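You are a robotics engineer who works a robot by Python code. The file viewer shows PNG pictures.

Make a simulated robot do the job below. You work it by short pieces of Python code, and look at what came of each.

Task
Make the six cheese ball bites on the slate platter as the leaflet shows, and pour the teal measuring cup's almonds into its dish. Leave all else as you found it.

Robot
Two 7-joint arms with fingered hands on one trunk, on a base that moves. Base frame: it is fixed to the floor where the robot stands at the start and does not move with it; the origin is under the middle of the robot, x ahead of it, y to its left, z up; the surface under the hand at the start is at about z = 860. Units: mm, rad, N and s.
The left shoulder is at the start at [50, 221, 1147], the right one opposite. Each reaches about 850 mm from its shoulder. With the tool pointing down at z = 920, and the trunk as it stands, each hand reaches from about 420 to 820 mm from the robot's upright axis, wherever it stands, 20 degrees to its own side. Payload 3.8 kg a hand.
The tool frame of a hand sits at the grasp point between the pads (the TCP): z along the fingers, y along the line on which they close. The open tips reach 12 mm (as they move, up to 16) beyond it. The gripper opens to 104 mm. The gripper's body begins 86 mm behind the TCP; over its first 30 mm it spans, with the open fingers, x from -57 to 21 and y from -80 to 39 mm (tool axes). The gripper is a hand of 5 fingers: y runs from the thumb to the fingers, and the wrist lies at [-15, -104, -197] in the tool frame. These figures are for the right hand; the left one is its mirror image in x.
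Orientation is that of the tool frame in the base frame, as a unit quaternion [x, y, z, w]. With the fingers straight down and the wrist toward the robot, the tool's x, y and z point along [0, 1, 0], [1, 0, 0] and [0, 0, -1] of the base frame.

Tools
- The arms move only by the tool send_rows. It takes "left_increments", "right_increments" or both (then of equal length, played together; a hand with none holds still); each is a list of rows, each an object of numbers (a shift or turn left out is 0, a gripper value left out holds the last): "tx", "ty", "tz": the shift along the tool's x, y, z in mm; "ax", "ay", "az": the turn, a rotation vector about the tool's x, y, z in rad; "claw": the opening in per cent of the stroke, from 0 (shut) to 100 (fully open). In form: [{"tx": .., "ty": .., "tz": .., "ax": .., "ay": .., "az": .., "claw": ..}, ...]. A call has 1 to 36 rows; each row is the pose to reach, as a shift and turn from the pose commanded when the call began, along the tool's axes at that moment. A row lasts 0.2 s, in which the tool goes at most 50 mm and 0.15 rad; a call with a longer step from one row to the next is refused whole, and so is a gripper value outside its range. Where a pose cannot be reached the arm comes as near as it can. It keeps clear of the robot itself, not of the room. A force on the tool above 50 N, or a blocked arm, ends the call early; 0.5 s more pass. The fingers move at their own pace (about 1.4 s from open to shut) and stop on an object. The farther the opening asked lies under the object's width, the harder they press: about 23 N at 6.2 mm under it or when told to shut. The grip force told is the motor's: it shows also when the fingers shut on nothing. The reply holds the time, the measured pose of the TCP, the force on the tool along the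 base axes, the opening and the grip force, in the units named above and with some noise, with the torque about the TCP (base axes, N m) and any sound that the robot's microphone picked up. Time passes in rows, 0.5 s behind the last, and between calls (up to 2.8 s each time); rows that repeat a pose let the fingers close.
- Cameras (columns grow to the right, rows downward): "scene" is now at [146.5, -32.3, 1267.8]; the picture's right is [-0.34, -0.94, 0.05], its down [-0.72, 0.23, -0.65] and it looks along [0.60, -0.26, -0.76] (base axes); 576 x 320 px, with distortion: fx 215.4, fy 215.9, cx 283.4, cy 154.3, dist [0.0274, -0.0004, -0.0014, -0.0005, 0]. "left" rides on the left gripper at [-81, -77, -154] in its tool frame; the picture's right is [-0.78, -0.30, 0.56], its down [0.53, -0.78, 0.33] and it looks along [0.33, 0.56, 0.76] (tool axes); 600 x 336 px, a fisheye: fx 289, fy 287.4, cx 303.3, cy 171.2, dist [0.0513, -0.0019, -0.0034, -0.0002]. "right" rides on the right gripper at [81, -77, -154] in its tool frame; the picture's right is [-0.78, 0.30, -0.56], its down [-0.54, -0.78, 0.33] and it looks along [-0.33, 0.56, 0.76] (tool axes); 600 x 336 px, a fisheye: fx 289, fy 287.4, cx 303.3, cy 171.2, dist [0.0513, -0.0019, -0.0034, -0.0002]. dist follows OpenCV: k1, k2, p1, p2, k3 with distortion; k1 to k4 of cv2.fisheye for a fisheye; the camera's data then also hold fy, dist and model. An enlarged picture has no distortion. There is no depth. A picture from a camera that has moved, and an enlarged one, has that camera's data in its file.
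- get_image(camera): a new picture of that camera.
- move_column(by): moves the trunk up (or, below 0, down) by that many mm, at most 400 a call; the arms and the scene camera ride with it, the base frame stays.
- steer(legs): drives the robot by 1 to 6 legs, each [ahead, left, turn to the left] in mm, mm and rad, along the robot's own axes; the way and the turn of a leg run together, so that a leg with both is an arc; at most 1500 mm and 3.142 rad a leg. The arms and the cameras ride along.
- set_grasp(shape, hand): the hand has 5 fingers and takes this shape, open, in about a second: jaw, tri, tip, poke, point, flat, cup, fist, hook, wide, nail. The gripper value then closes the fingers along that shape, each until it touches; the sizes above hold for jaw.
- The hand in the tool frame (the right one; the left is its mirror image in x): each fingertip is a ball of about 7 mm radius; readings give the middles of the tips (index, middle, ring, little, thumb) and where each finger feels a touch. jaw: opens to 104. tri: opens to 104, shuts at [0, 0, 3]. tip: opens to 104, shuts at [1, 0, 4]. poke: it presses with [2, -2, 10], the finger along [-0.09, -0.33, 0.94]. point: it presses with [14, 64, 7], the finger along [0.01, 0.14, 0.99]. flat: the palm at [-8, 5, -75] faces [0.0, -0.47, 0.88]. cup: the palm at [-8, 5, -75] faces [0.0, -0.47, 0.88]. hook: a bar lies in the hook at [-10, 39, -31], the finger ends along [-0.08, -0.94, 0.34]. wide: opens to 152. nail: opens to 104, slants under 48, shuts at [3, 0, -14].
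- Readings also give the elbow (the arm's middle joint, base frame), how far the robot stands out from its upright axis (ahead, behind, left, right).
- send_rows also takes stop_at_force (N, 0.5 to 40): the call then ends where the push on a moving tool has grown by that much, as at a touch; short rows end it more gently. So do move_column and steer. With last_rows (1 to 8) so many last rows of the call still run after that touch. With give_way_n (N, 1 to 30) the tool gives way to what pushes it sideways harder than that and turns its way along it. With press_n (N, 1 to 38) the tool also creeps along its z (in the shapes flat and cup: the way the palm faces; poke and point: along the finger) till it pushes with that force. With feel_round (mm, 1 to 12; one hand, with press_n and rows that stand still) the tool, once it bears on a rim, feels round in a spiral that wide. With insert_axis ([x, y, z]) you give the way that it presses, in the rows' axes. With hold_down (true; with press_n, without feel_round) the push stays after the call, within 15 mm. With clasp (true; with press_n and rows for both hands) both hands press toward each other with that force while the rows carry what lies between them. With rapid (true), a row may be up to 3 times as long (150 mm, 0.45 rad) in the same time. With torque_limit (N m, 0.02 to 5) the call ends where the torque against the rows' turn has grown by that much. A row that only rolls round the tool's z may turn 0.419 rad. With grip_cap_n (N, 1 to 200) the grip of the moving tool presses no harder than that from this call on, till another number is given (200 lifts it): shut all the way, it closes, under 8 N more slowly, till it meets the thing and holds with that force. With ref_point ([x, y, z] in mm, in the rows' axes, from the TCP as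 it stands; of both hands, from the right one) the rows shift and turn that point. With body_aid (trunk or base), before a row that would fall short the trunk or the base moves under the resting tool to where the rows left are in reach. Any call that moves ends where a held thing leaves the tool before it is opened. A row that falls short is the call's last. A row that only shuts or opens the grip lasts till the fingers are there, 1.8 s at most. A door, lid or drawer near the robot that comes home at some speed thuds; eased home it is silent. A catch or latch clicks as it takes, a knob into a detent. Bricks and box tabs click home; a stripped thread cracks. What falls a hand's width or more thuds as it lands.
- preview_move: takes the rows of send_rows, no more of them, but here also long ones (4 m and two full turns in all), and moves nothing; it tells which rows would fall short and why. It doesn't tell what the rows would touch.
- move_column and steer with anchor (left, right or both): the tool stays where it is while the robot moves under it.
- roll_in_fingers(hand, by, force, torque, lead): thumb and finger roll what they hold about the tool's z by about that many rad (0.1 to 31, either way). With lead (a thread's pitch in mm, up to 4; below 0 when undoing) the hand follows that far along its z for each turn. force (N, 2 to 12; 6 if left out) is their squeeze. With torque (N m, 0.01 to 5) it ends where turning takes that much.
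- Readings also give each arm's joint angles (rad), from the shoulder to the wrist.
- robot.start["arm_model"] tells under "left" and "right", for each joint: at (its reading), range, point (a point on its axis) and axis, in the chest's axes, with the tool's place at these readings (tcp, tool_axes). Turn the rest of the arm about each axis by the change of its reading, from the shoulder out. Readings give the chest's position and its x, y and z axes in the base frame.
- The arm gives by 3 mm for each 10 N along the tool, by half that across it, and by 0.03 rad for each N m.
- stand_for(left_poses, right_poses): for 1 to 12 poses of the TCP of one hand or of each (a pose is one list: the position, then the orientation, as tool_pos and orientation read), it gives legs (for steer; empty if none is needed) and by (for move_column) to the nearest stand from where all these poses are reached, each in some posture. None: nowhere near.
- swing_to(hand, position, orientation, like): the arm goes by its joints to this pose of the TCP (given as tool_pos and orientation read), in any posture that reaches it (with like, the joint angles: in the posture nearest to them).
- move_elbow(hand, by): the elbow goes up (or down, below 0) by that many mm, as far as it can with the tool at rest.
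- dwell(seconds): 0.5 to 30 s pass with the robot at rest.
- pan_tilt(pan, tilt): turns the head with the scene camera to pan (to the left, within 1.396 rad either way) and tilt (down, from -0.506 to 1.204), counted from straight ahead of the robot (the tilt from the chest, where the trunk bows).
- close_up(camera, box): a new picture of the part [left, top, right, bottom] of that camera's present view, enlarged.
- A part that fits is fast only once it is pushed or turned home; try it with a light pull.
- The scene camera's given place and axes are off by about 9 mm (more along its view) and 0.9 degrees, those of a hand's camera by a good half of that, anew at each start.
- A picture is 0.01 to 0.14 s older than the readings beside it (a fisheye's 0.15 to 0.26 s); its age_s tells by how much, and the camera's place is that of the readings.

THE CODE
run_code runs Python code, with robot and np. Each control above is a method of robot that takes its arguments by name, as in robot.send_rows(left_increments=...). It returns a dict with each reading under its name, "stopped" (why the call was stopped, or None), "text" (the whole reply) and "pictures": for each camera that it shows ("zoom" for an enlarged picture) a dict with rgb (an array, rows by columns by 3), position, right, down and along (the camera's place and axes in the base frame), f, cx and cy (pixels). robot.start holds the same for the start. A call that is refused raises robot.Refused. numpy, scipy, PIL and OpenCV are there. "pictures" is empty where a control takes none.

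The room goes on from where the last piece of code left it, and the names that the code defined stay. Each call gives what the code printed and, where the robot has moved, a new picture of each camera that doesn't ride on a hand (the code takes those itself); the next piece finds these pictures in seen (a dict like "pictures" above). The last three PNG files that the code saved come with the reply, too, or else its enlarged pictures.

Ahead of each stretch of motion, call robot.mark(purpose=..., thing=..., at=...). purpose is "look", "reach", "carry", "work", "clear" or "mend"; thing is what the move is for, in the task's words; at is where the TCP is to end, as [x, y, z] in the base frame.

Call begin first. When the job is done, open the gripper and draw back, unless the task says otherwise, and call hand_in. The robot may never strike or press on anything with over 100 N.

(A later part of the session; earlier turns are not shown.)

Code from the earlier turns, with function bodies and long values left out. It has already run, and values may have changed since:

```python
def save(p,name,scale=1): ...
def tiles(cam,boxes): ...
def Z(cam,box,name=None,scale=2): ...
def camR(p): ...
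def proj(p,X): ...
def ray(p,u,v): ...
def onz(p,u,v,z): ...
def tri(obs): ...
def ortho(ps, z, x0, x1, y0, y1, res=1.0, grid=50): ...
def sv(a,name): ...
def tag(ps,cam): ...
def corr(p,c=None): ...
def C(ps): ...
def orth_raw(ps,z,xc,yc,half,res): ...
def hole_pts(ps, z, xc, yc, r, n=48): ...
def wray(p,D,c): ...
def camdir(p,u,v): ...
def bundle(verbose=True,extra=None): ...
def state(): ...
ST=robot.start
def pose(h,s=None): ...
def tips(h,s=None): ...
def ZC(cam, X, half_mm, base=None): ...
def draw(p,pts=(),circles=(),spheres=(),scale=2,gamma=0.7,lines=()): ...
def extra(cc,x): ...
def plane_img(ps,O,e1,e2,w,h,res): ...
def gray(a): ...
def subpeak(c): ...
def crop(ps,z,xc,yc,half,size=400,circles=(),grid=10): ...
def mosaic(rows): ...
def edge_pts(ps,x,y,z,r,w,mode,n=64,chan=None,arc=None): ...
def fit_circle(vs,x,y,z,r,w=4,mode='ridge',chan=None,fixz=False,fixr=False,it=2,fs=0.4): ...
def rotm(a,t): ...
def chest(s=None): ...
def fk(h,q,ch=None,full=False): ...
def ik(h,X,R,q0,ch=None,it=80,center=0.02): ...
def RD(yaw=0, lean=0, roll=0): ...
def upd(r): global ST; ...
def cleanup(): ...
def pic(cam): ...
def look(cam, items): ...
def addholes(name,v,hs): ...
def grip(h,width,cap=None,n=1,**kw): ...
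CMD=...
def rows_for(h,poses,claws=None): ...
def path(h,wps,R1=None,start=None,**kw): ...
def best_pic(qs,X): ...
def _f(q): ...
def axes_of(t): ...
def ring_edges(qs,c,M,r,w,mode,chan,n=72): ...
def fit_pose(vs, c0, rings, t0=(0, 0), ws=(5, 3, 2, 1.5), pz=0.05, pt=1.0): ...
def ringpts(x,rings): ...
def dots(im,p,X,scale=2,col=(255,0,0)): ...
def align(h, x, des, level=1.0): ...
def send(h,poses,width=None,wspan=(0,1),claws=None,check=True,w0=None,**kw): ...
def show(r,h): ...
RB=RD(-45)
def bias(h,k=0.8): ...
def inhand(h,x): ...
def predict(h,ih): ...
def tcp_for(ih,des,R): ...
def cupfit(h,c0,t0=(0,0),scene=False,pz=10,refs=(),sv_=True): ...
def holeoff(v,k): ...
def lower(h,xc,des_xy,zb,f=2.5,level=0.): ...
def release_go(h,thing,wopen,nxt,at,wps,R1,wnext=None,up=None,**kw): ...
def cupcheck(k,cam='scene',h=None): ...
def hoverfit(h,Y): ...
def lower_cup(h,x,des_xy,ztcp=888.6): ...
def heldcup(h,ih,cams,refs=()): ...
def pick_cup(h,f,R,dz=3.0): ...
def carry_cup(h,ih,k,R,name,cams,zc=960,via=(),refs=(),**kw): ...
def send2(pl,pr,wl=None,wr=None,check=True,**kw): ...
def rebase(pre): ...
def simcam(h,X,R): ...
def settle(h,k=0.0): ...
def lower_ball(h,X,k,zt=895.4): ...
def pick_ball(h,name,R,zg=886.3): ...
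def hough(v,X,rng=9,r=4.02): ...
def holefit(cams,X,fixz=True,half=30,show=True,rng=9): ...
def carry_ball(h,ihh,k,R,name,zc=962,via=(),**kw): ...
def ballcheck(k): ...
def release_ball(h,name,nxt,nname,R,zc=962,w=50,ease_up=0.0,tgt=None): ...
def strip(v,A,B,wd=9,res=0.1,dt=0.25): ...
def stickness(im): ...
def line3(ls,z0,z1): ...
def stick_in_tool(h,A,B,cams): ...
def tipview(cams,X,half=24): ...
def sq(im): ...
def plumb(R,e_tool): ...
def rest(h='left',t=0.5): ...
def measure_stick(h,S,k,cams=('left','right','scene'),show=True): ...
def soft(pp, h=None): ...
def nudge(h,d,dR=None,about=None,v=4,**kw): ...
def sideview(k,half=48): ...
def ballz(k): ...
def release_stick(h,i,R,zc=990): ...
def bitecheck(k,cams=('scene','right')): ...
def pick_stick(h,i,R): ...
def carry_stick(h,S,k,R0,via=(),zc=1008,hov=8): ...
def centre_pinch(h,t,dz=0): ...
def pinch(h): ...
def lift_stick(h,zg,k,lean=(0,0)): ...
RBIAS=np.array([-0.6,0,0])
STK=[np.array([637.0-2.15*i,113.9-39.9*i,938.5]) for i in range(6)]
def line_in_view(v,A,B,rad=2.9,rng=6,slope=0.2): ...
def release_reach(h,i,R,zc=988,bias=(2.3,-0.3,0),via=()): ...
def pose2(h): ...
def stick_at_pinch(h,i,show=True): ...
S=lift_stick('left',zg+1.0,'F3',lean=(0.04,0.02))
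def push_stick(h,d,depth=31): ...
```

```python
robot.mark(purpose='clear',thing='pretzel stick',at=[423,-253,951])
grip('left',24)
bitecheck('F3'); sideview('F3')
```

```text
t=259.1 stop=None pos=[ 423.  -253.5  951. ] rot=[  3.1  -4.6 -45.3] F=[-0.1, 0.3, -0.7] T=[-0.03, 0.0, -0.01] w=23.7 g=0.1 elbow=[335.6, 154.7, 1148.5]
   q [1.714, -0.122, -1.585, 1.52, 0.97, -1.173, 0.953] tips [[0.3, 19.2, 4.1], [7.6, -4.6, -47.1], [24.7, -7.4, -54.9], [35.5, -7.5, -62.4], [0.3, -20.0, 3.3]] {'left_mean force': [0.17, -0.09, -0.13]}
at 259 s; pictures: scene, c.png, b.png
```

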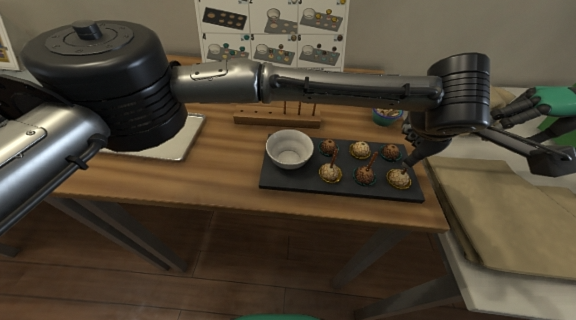

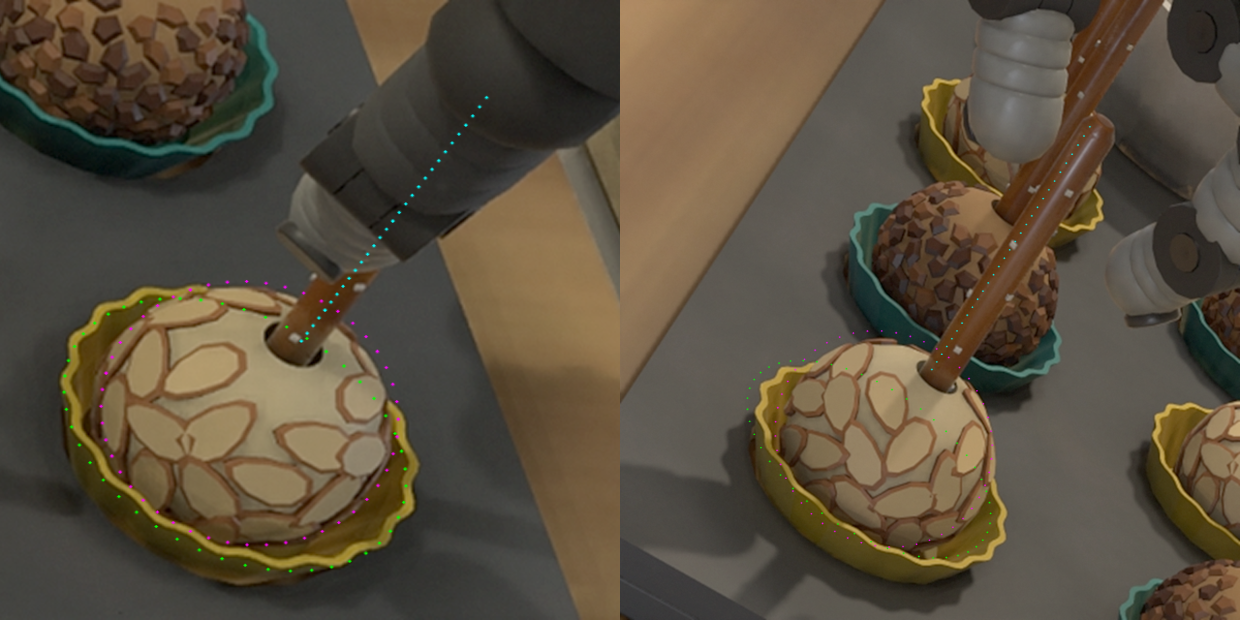

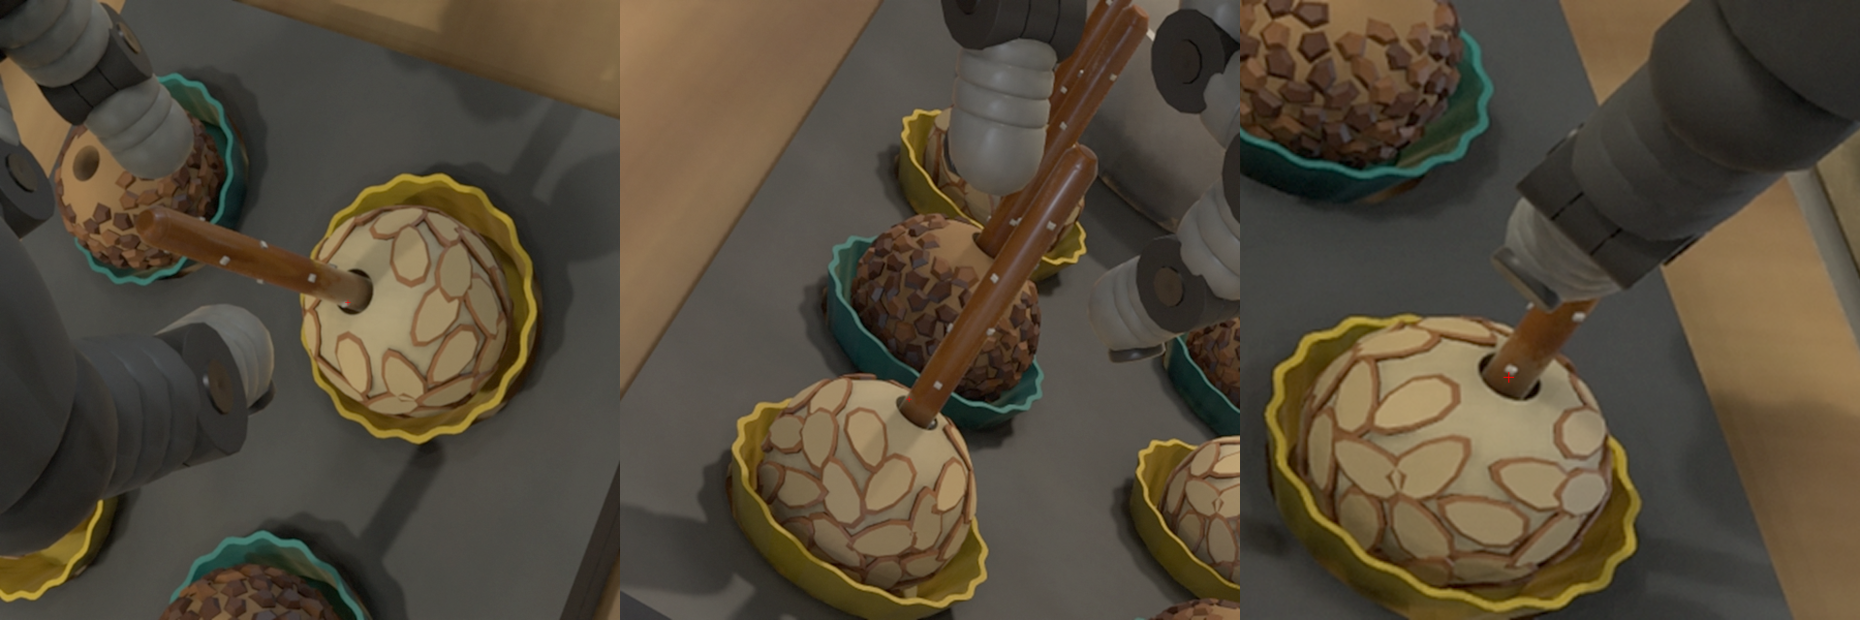

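```python
AIM=np.array([-0.1,-0.7])
def reach_stick(h,i,R,off=(1.8,-1.9),zc=988,via=()):
    c=CMD[h][0]; s=np.array([STK[i][0]+off[0],STK[i][1]+off[1],931.8])
    robot.mark(purpose='reach',thing='pretzel stick',at=[float(x) for x in s])
    r=send(h,soft(path(h,[(c[0],c[1],zc),*via,(s[0],s[1],zc),s],R,blend=20,v=40,rspan=(0.15,0.7)),h),width=19,wspan=(0.4,0.6)); assert not r['stopped']
    return stick_at_pinch(h,i)
Bs,t=reach_stick('left',3,RB)
bitecheck('F3')
```

```text
t=262.1 stop=None pos=[629.6  -8.1 932.3] rot=[  0.1   0.1 -45.3] F=[-0.4, 0.6, -0.8] T=[0.01, -0.01, 0.03] w=18.4 g=0.0 elbow=[327.2, 305.5, 1119.2]
   q [1.583, 0.379, -1.424, 1.239, 1.384, -0.986, 0.065] tips [[-0.6, 15.9, 3.8], [8.4, -4.2, -47.6], [24.7, -7.4, -54.9], [35.5, -7.5, -62.4], [-0.2, -17.8, 2.7]] {}
   n 14 err [-2.7 -0.4  0.5]
[('left', np.float64(0.4), np.float64(0.004), np.float64(1.49)), ('scene', np.float64(-0.2), np.float64(-0.004), np.float64(1.71)), ('right', np.float64(-0.8), np.float64(0.004), np.float64(1.49))]
stick [631.   -5.4 888. ] [630.8  -5.4 929. ] in tool [ 1.9 -1.   3.2] (reading [ 2.8 -1.1  3.3] fk [ 1.5 -0.9  3.1] )
at 262 s; pictures: scene, b.png, c.png
```

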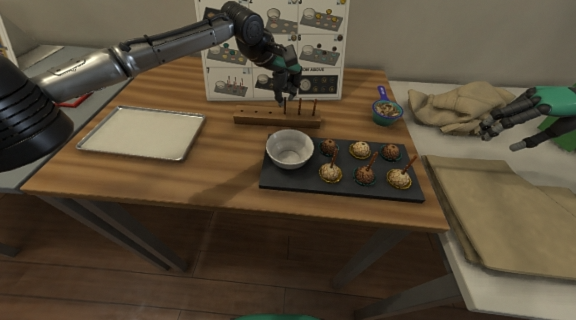

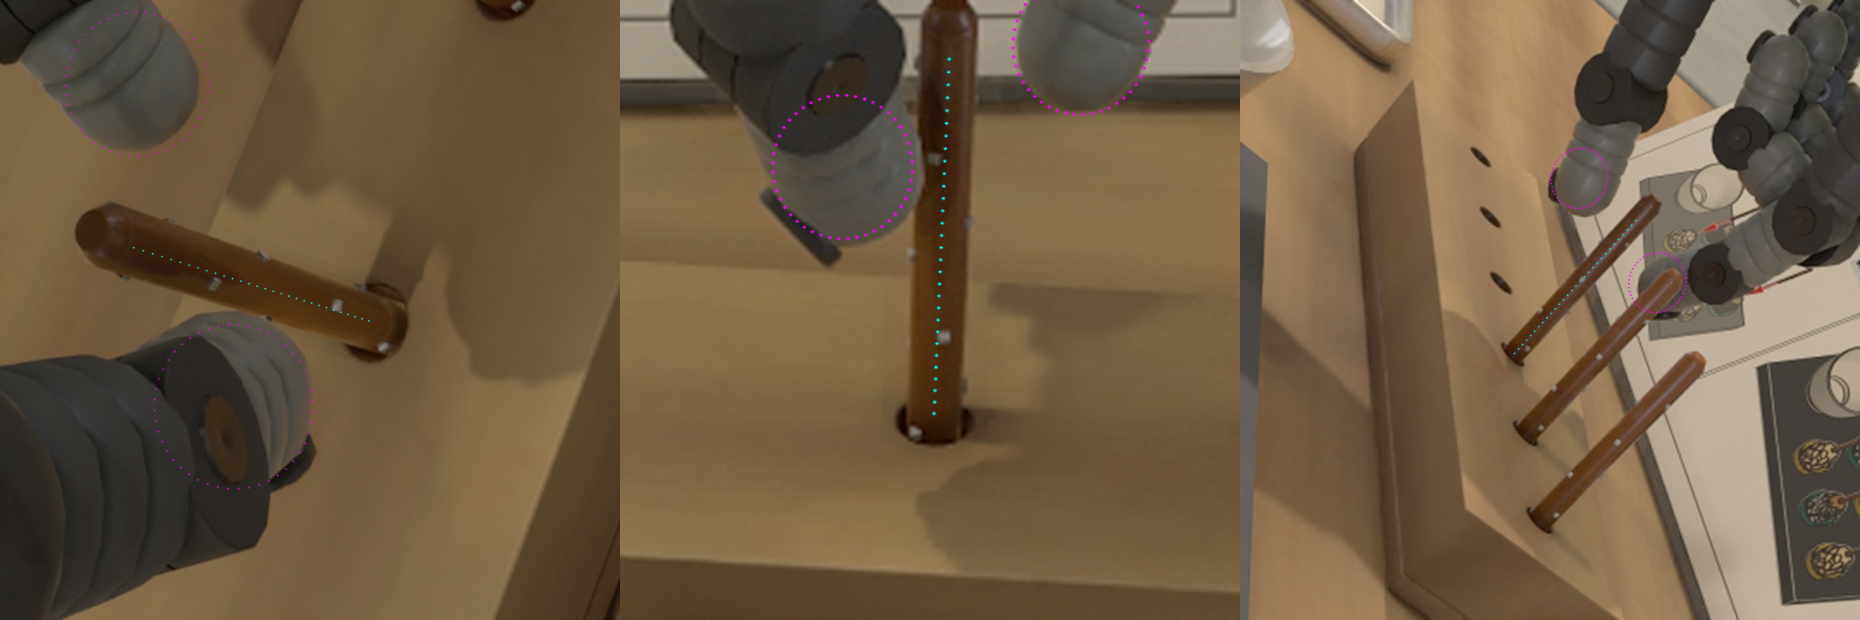

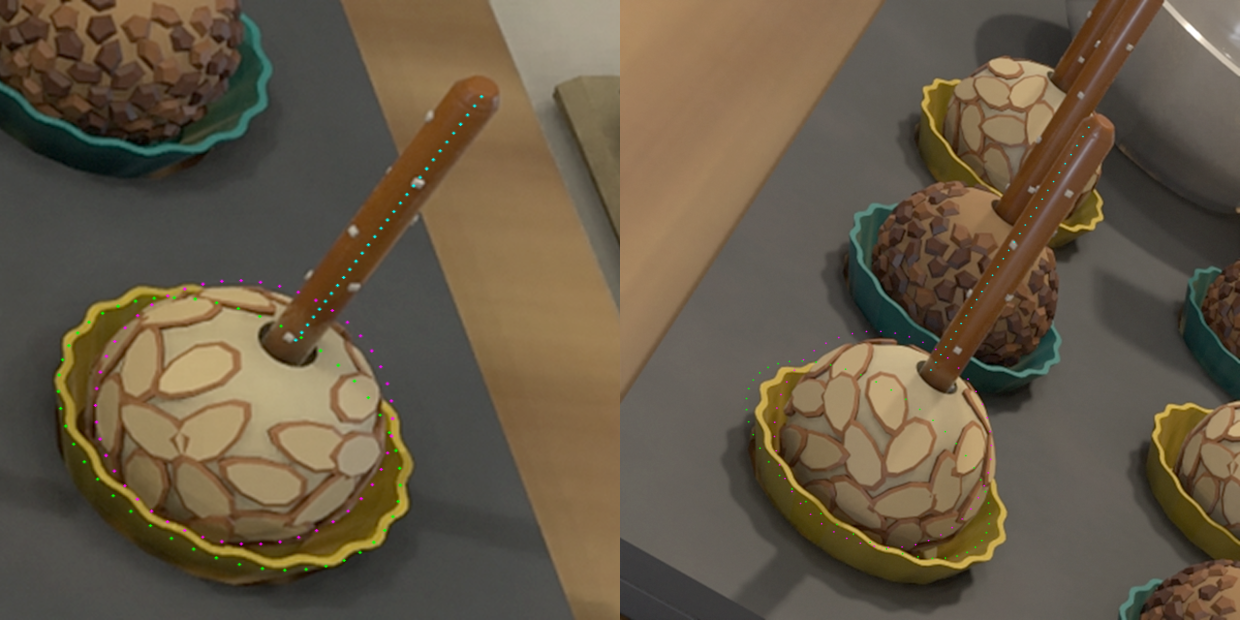

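```python
AIM=np.array([-0.4,-0.8])
centre_pinch('left',t)
Bs,t=stick_at_pinch('left',3)
```

```text
t=262.9 stop=None pos=[632.3  -6.9 932.3] rot=[  0.2   0.2 -45.3] F=[-0.1, 0.3, 0.5] T=[-0.02, 0.0, 0.0] w=18.4 g=0.1 elbow=[328.3, 302.6, 1114.5]
   q [1.583, 0.377, -1.421, 1.232, 1.388, -0.986, 0.056] tips [[-0.6, 15.9, 3.8], [8.4, -4.2, -47.6], [24.7, -7.4, -54.9], [35.5, -7.5, -62.4], [-0.2, -17.8, 2.7]] {}
   n 3 err [-1.6 -0.9  0.5]
[('left', np.float64(0.3), np.float64(0.004), np.float64(1.49)), ('scene', np.float64(-0.2), np.float64(0.004), np.float64(1.7)), ('right', np.float64(-0.8), np.float64(0.004), np.float64(1.49))]
stick [630.9  -5.8 888. ] [630.8  -5.6 929. ] in tool [ 0.  -1.7  3.7] (reading [-0.2 -2.   3.3] fk [ 0.2 -1.6  4. ] )
at 263 s; pictures: scene, b.png
```

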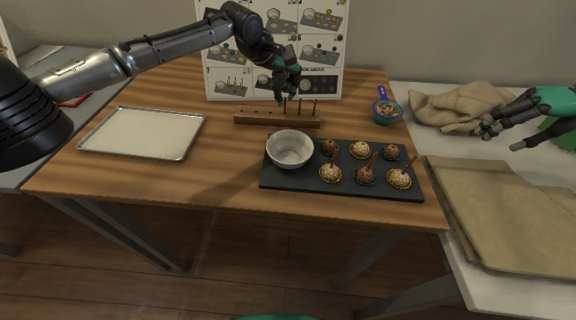

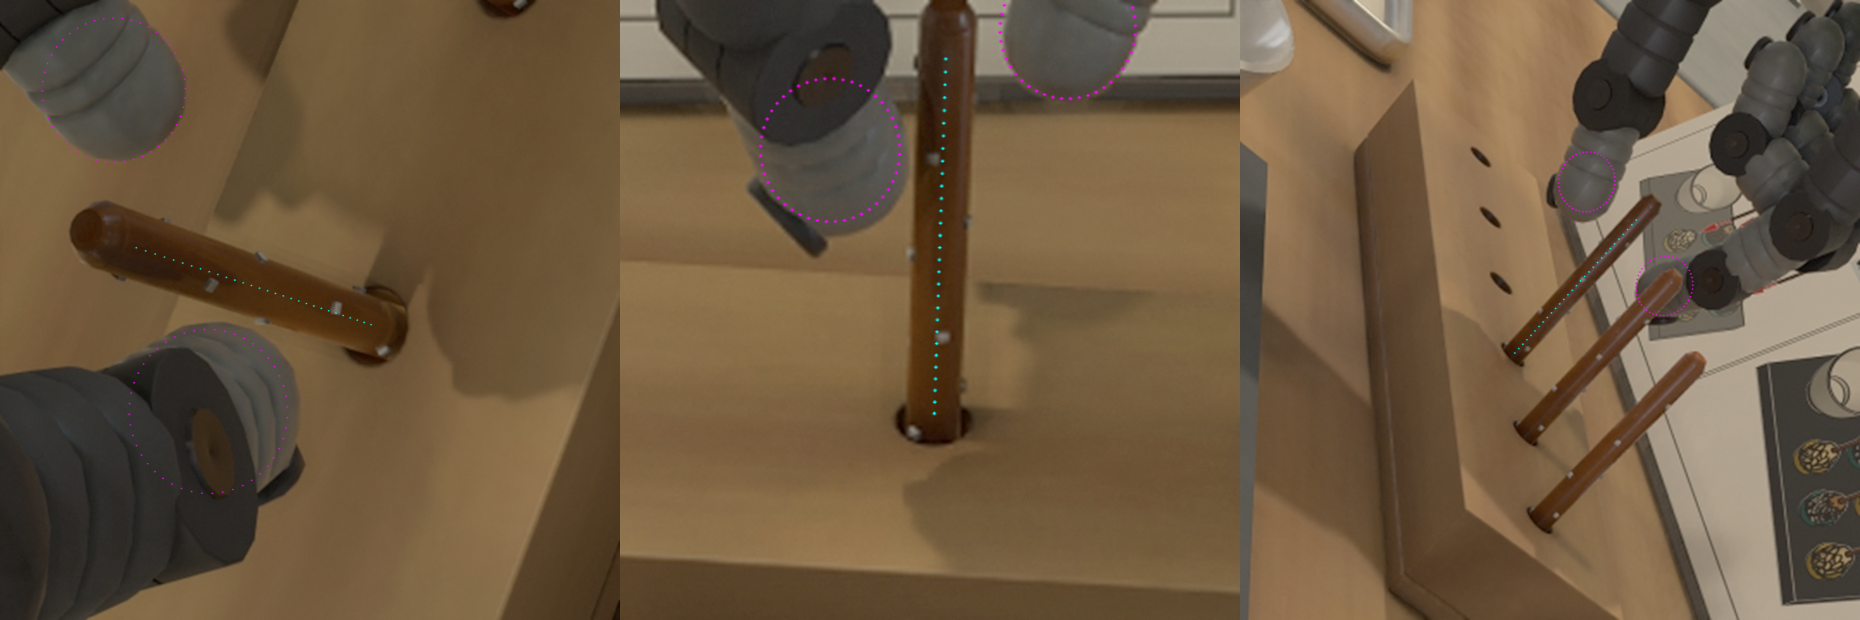

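```python
def pinch2(h,w=3.5):
    r=grip(h,w,cap=8); ok=r.get(h+'_touch') and r[h+'_touch'][0] and r[h+'_touch'][4]
    if ok:
        T=np.array([r[h+'_touch'][i] for i in (0,4)]); F=np.array(r[h+'_fingertips'])[[0,4]]; print('touch minus tip, x:',(T-F)[:,0].round(1))
    ims=[]
    for c in ('left','scene','right'):
        u=look(c,[(pose(h)[0]-[0,0,8],28)]); ims.append(sq(draw(u[1])))
    sv(np.hstack(ims),'c.png'); cleanup()
    print('ok',bool(ok))
    return pose2(h)[0][2]
zg=pinch2('left',3.5)
```

```text
t=264.1 stop=None pos=[632.3  -6.8 932.4] rot=[  0.2   0.1 -45.3] F=[-0.5, -0.7, 0.4] T=[0.02, 0.01, -0.02] w=5.5 g=7.3 elbow=[328.3, 302.6, 1114.5]
   q [1.583, 0.379, -1.421, 1.232, 1.388, -0.986, 0.056] tips [[-2.0, 7.6, 3.7], [8.4, -3.6, -49.8], [25.0, -6.3, -58.1], [36.9, -8.0, -64.3], [-0.4, -8.3, 2.2]] {'left_mean force': [0.17, 0.28, -0.19], 'left_touch': [[-1.3, 2.8, 3.1], None, None, None, [-0.7, -2.8, 3.5]]}
touch minus tip, x: [ 0.7 -0.3]
ok True
at 264 s; pictures: scene, c.png
```

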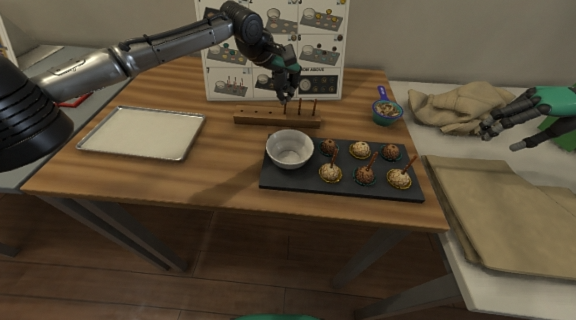

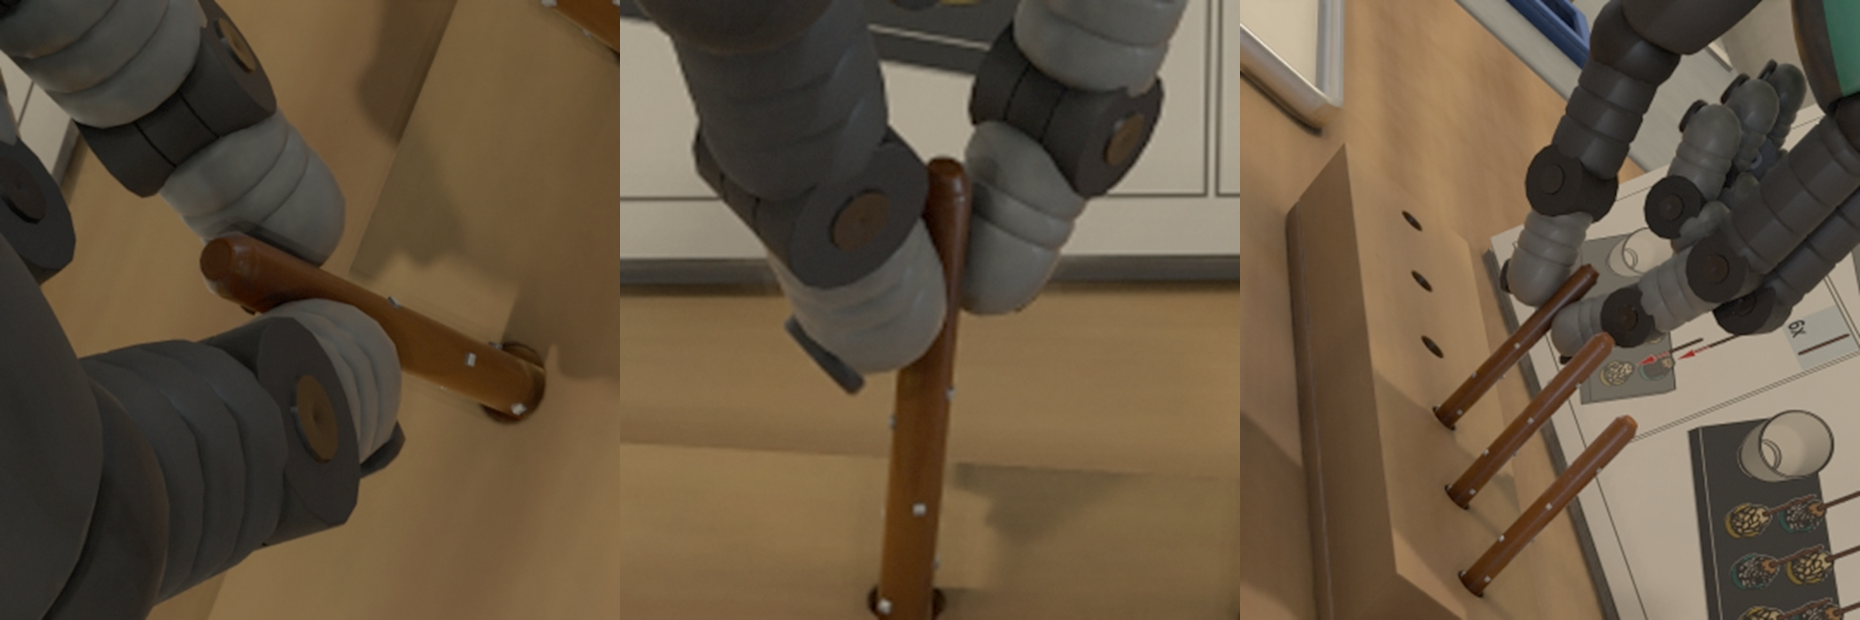

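```python
S=lift_stick('left',zg,'B1')
assert ST.get('left_touch') and ST['left_touch'][0] and ST['left_touch'][4]
A,B=carry_stick('left',S,'B1',RB,hov=4)
```

```text
t=266.2 stop=None pos=[632.5  -6.8 970.6] rot=[  0.2   0.1 -45.3] F=[-0.4, -0.2, -0.1] T=[-0.02, -0.02, 0.02] w=5.5 g=4.8 elbow=[328.1, 298.4, 1131.8]
   q [1.632, 0.372, -1.382, 1.229, 1.41, -1.054, 0.056] tips [[-1.2, 9.5, 4.7], [8.0, -3.1, -56.6], [24.5, -5.9, -63.0], [35.6, -7.3, -68.1], [0.3, -9.0, 2.7]] {'left_touch': [[-1.5, 3.6, 2.8], None, None, None, [-0.6, -2.9, 2.8]]}
   n 8 err [-1.4 -0.8  0.8]
[('left', np.float64(1.8), np.float64(-0.044), np.float64(1.48)), ('scene', np.float64(0.4), np.float64(-0.048), np.float64(1.72)), ('right', np.float64(0.8), np.float64(-0.048), np.float64(1.71))]
stick in tool [-0.8 -2.8 67.4] [ 0.009 -0.052  0.999]
t=269.0 stop=None pos=[ 507.2 -112.8  978.7] rot=[ -1.7  -2.3 -45.1] F=[-0.4, -0.1, 0.3] T=[-0.01, 0.0, 0.0] w=3.9 g=2.7 elbow=[332.4, 287.5, 1141.7]
   q [1.679, 0.337, -1.466, 1.677, 1.171, -1.077, 0.63] tips [[-1.8, 8.7, 4.9], [8.7, -4.3, -51.9], [25.6, -6.2, -59.5], [36.5, -6.8, -66.0], [0.3, -9.0, 2.7]] {'left_touch': [[-0.7, 3.4, 3.3], None, None, None, [-1.0, -2.3, 2.7]]}
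   n 11 err [-2.5  0.   1.4]
  left hole sc 0.73 anchor [-1.6  0.2 -0.8] stick c -0.5 m -0.008 sc 1.36
  right hole sc 0.97 anchor [-2.4  1.2  1.2] stick c -0.5 m -0.004 sc 1.64
  scene hole sc 0.88 anchor [-0.  -0.3  0.1] stick c -0.8 m -0.008 sc 1.53
['left', 'right', 'scene'] axis at hole level: off [-2.3 -0.9] top leans (x,y) deg [ 0.3 -0.6] tip above 5.4
at 269 s; pictures: scene, b.png, a.png
```

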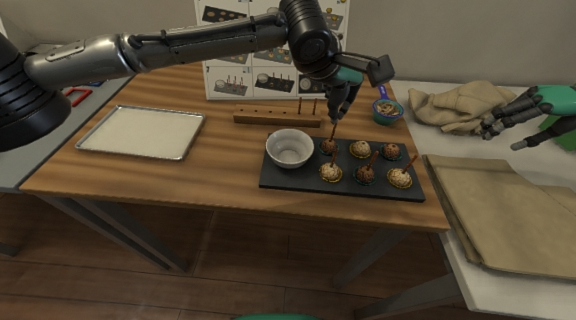

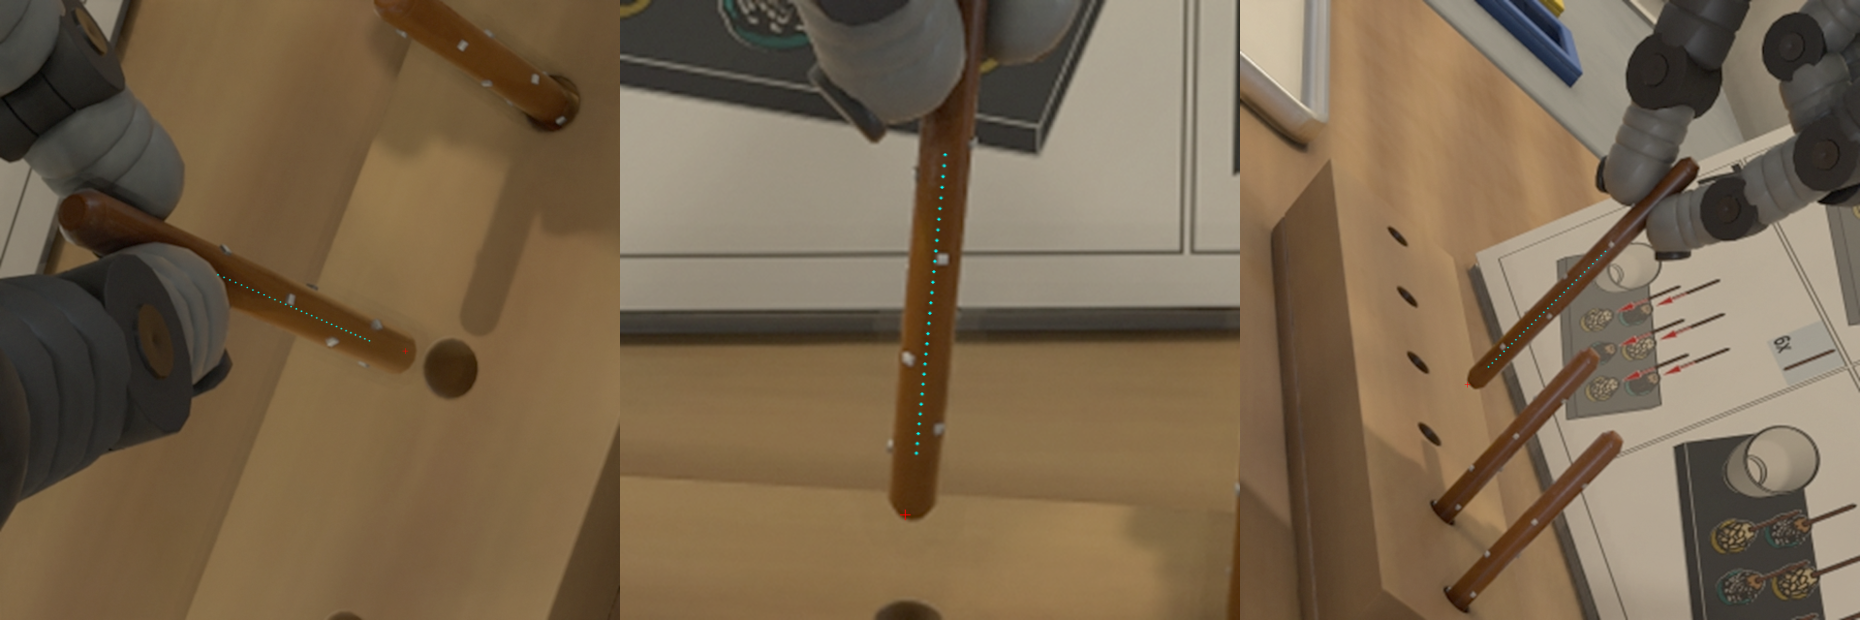

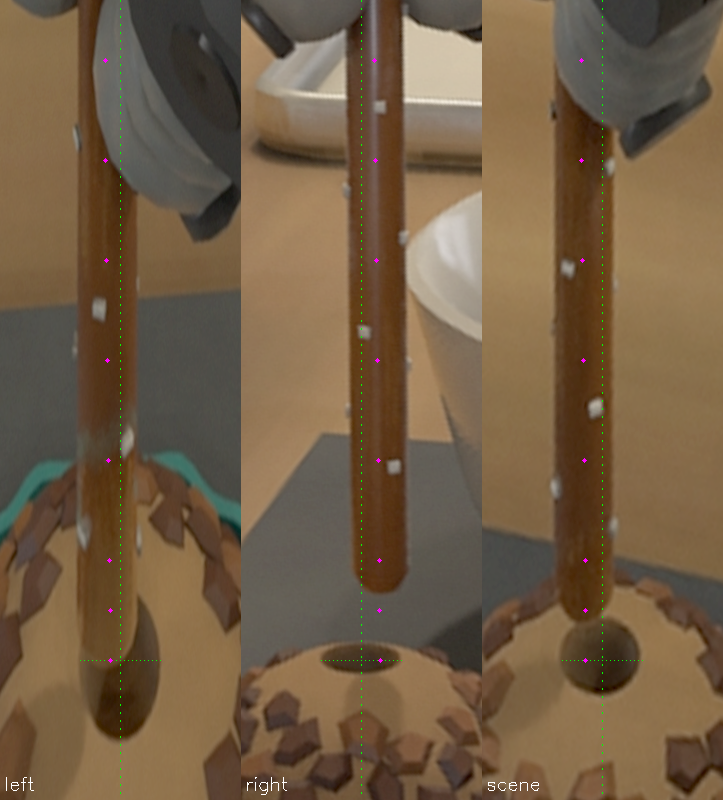

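```python
def push_stick(h,d,depth=33,first=3.0):
    c=CMD[h][0].copy(); d=np.array([d[0],d[1],0.])
    pp=[(c+d+[0,0,-first*0.6],CMD[h][1]),(c+d+[0,0,-first],CMD[h][1])]
    pp+=[(c+d+[0,0,-z],CMD[h][1]) for z in np.arange(first+3.5,depth+0.1,3.5)]
    r=send(h,pp,stop_at_force=2.0)
    print('heard',r.get('heard'),r[h+'_wrist_force']); return r
robot.mark(purpose='work',thing='pretzel stick',at=[509,-112,952])
r=push_stick('left',(2.2,0.9),depth=35)
bitecheck('B1')
```

```text
t=271.6 stop=None pos=[ 509.  -112.9  944.2] rot=[ -1.5  -2.7 -45.2] F=[0.8, -0.2, 0.8] T=[-0.01, 0.02, 0.0] w=1.3 g=0.8 elbow=[331.5, 289.3, 1128.6]
   q [1.623, 0.342, -1.515, 1.672, 1.1, -1.014, 0.646] tips [[-1.2, 8.1, 4.6], [8.5, -3.7, -49.3], [24.1, -6.1, -57.4], [35.3, -7.4, -64.1], [0.3, -9.0, 2.7]] {'left_touch': [[-3.2, 2.9, 4.2], None, None, None, [-3.1, -3.7, 3.8]], 'heard': 'snap'}
   n 11 err [-2.9 -1.   1.4]
heard snap [0.8, -0.2, 0.8]
at 272 s; pictures: scene, c.png
```

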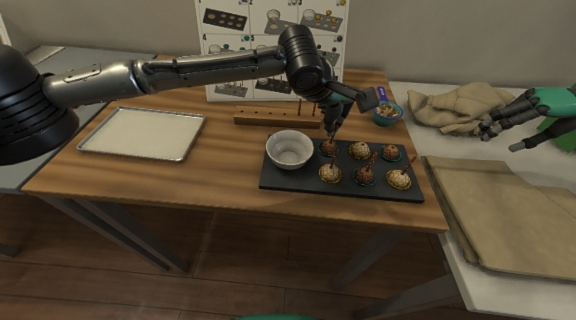

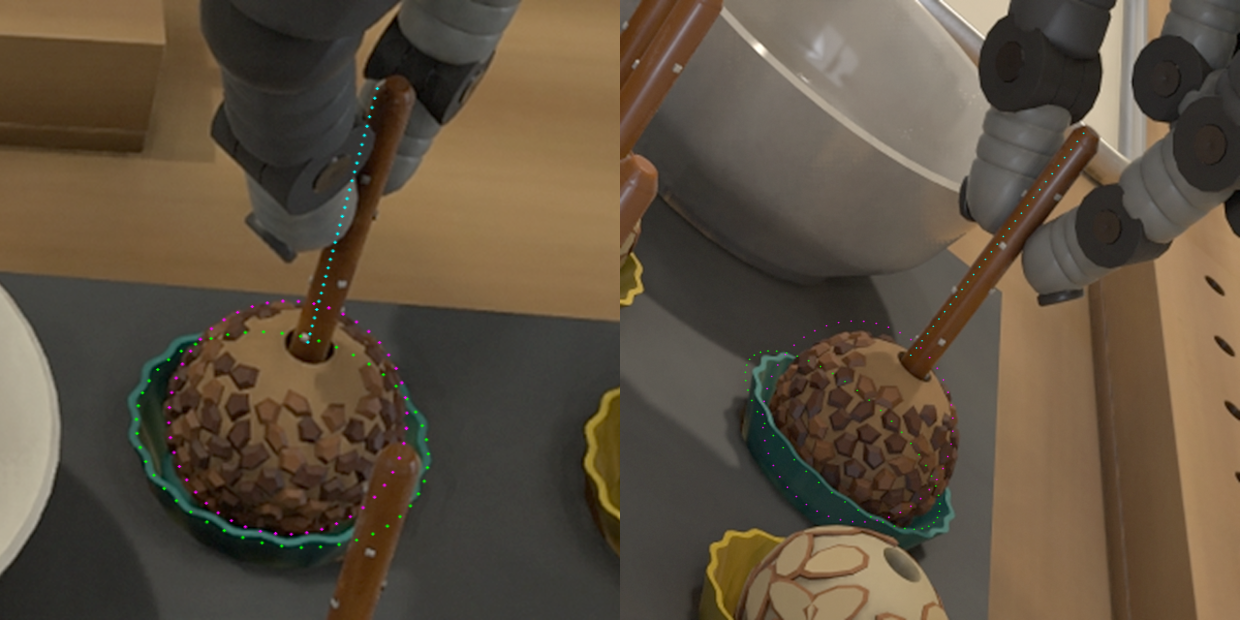

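```python
robot.mark(purpose='work',thing='pretzel stick',at=[509,-112,948])
r=nudge('left',[0,1.0,4.0]); print(r['left_wrist_force'])
bitecheck('B1')
```

```text
t=272.8 stop=None pos=[ 510.8 -111.   946.7] rot=[ -1.6  -2.7 -45.2] F=[0.0, -0.2, 0.7] T=[-0.02, 0.03, 0.0] w=2.1 g=0.5 elbow=[331.7, 295.3, 1128.8]
   q [1.627, 0.346, -1.51, 1.676, 1.107, -1.019, 0.641] tips [[-1.2, 8.1, 4.6], [8.5, -3.7, -49.3], [25.1, -5.4, -56.1], [37.1, -8.0, -61.9], [0.3, -9.0, 2.7]] {}
   n 5 err [-1.1 -0.1 -0.1]
[0.0, -0.2, 0.7]
at 273 s; pictures: scene, c.png
```

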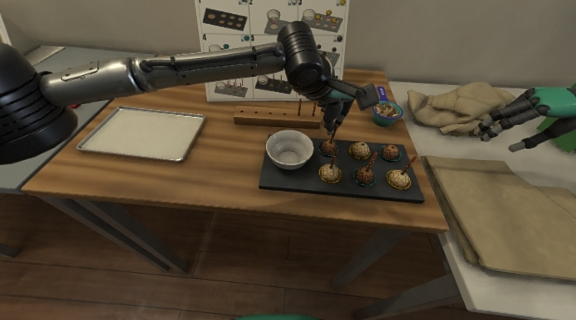

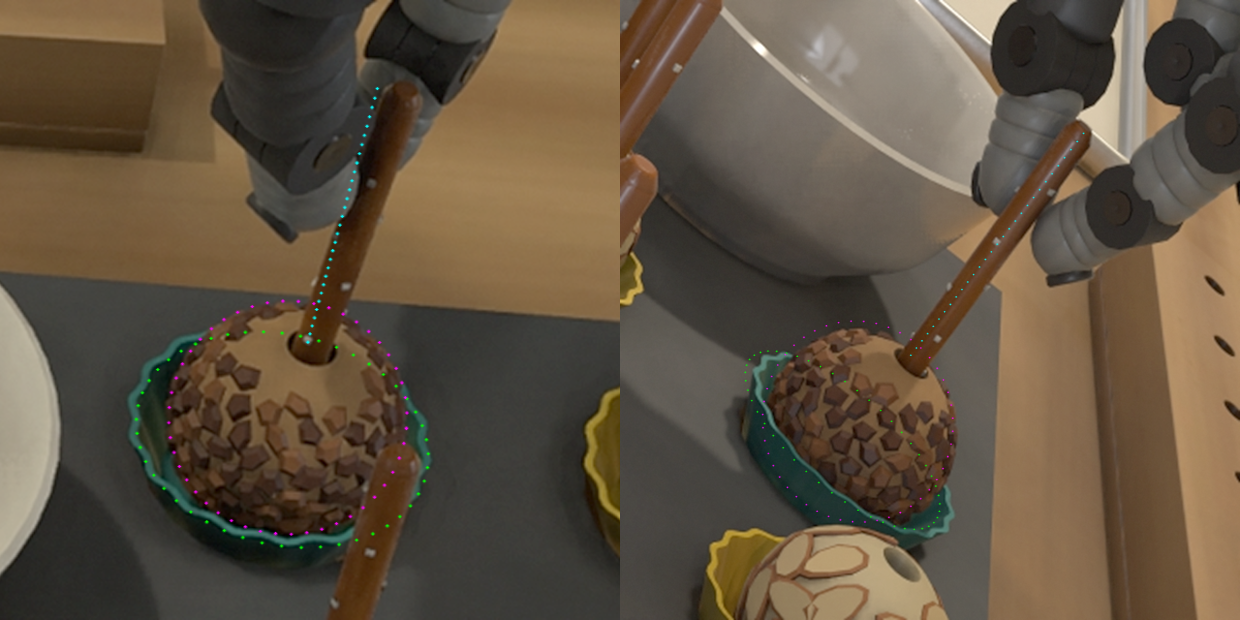

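```python
robot.mark(purpose='clear',thing='pretzel stick',at=[510,-111,985])
grip('left',22)
def stick_fixed(i):
    ls,vs=stick_in_tool('left',np.array([*STK[i][:2],888]),np.array([*STK[i][:2],930]),['scene','right'])
    for l in ls:
        if l['cam']=='right': l['o']=l['o']+RBIAS
    ok=len(ls)==2 and all(l['sc']>1.2 for l in ls)
    A,B=line3(ls,888,929); cleanup(); print(A.round(1),B.round(1),ok); return B,ok
for i in (4,5): stick_fixed(i)
bitecheck('B1')
```

```text
t=273.8 stop=None pos=[ 510.8 -111.   946.6] rot=[ -1.7  -2.7 -45.1] F=[-0.4, -0.4, 0.2] T=[0.02, -0.01, 0.02] w=21.1 g=0.1 elbow=[331.4, 294.8, 1126.5]
   q [1.627, 0.346, -1.51, 1.676, 1.107, -1.019, 0.642] tips [[0.4, 18.4, 4.4], [8.2, -4.2, -48.0], [24.6, -7.1, -55.4], [37.1, -8.0, -61.9], [-0.4, -18.9, 3.2]] {'left_mean force': [-0.13, 0.02, -0.08]}
[('scene', np.float64(-0.2), np.float64(-0.004), np.float64(1.66)), ('right', np.float64(-0.8), np.float64(0.0), np.float64(1.61))]
[628.6 -45.8 888. ] [628.5 -46.  929. ] True
[('scene', np.float64(-0.3), np.float64(-0.004), np.float64(1.61)), ('right', np.float64(-0.8), np.float64(0.0), np.float64(1.65))]
[626.4 -85.9 888. ] [626.3 -86.  929. ] True
at 274 s; pictures: scene, c.png
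```

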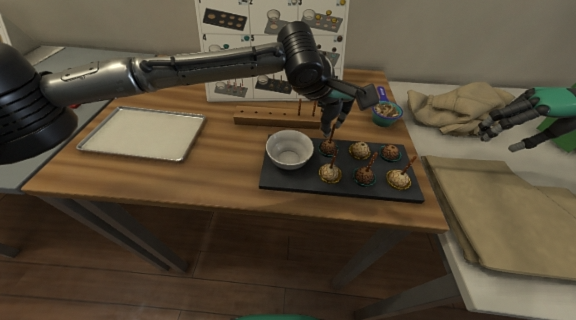

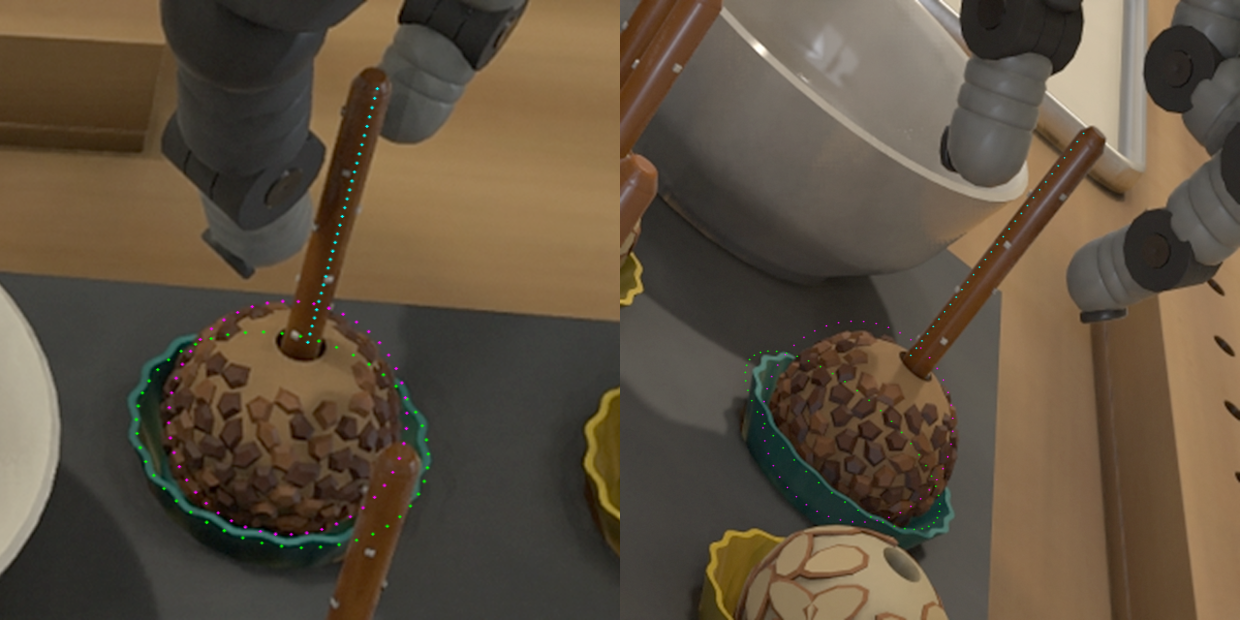

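```python
STK[4]=np.array([628.5,-45.9,938.5]); STK[5]=np.array([626.3,-85.9,938.5])
Bs,t=reach_stick('left',4,RB,off=(2.7,-0.9))
```

```text
t=276.0 stop=None pos=[628.2 -47.1 933.8] rot=[ -0.1  -0.2 -45.3] F=[0.1, -0.5, 0.5] T=[0.01, 0.02, -0.02] w=19.4 g=0.0 elbow=[338.4, 274.0, 1118.0]
   q [1.585, 0.276, -1.428, 1.176, 1.347, -0.979, 0.113] tips [[0.3, 16.4, 3.7], [8.2, -4.2, -48.0], [24.6, -7.1, -55.4], [37.1, -8.0, -61.9], [-0.5, -17.3, 2.8]] {}
   n 10 err [-3.  -0.3  2. ]
[('left', np.float64(-0.0), np.float64(-0.004), np.float64(1.56)), ('scene', np.float64(-0.1), np.float64(-0.004), np.float64(1.57)), ('right', np.float64(-0.7), np.float64(0.004), np.float64(1.5))]
stick [628.8 -45.6 888. ] [628.6 -45.7 929. ] in tool [ 0.7 -0.3  4.4] (reading [ 1.2 -0.7  4.8] fk [ 0.4 -0.1  4.1] )
at 276 s; pictures: scene, b.png
```

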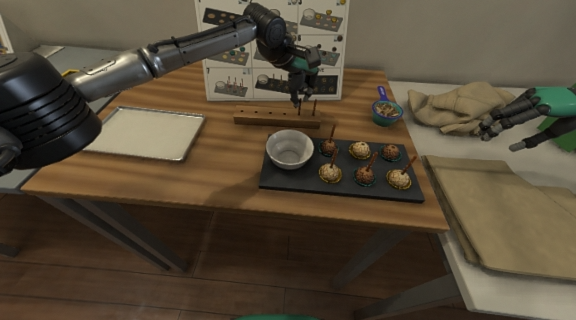

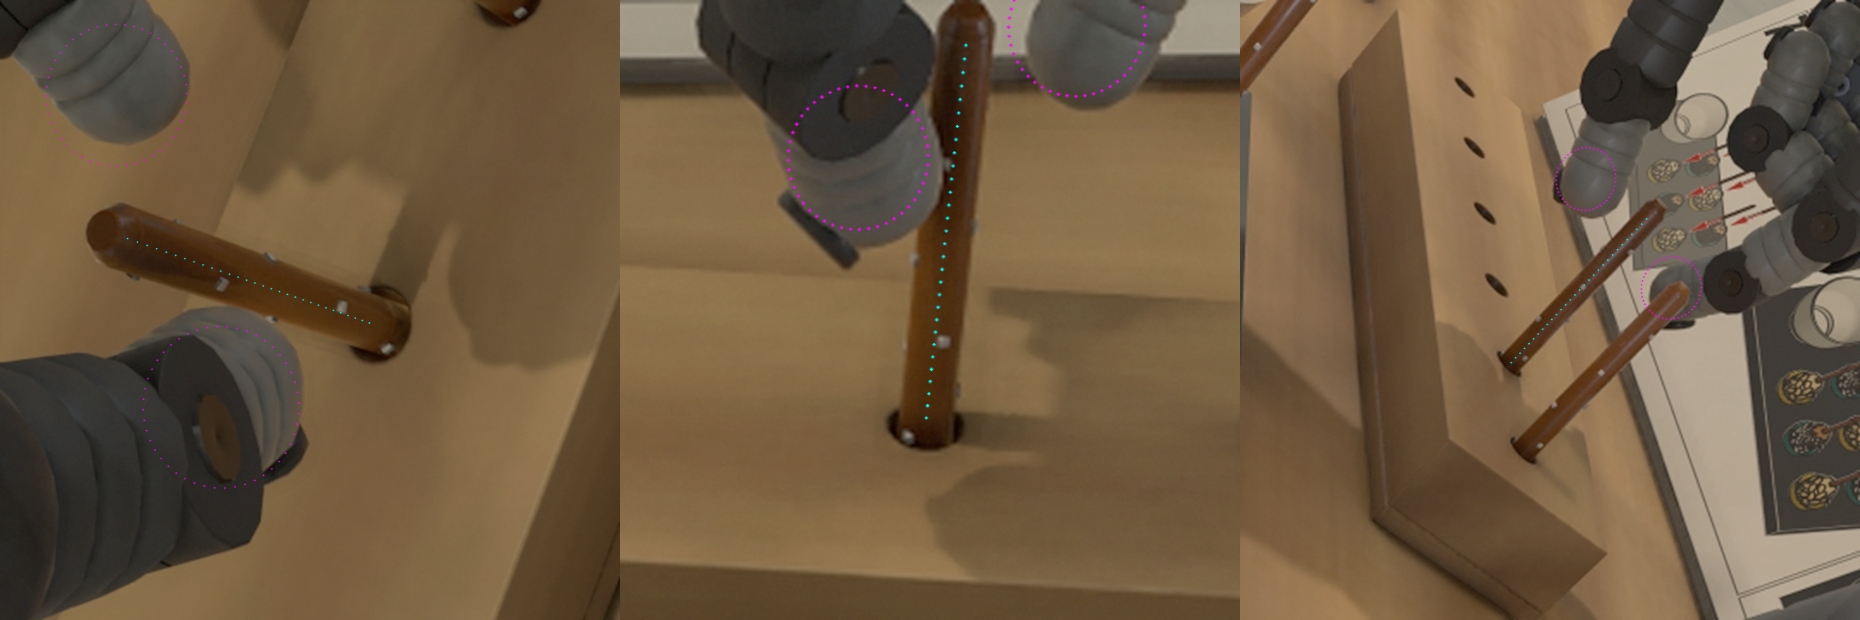

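```python
nudge('left',[0.7,1.2,-0.7],v=6)
Bs,t=stick_at_pinch('left',4)
```

```text
t=276.6 stop=None pos=[629.5 -46.2 931. ] rot=[ -0.1  -0.2 -45.3] F=[0.0, -1.0, -0.2] T=[0.01, -0.02, 0.0] w=19.4 g=0.0 elbow=[336.2, 274.4, 1116.2]
   q [1.583, 0.276, -1.426, 1.173, 1.349, -0.977, 0.11] tips [[0.3, 16.4, 3.7], [8.2, -4.2, -48.0], [24.6, -7.1, -55.4], [37.1, -8.0, -61.9], [-0.5, -17.3, 2.8]] {}
   n 3 err [-2.4 -0.6 -0.1]
[('left', np.float64(0.5), np.float64(-0.004), np.float64(1.58)), ('scene', np.float64(-0.1), np.float64(-0.004), np.float64(1.71)), ('right', np.float64(-0.6), np.float64(0.004), np.float64(1.55))]
stick [628.7 -45.6 888. ] [628.5 -45.7 929. ] in tool [-0.3 -0.7  3.1] (reading [-0.4 -1.1  2. ] fk [-0.2 -0.5  3.8] )
at 277 s; pictures: scene, b.png
```

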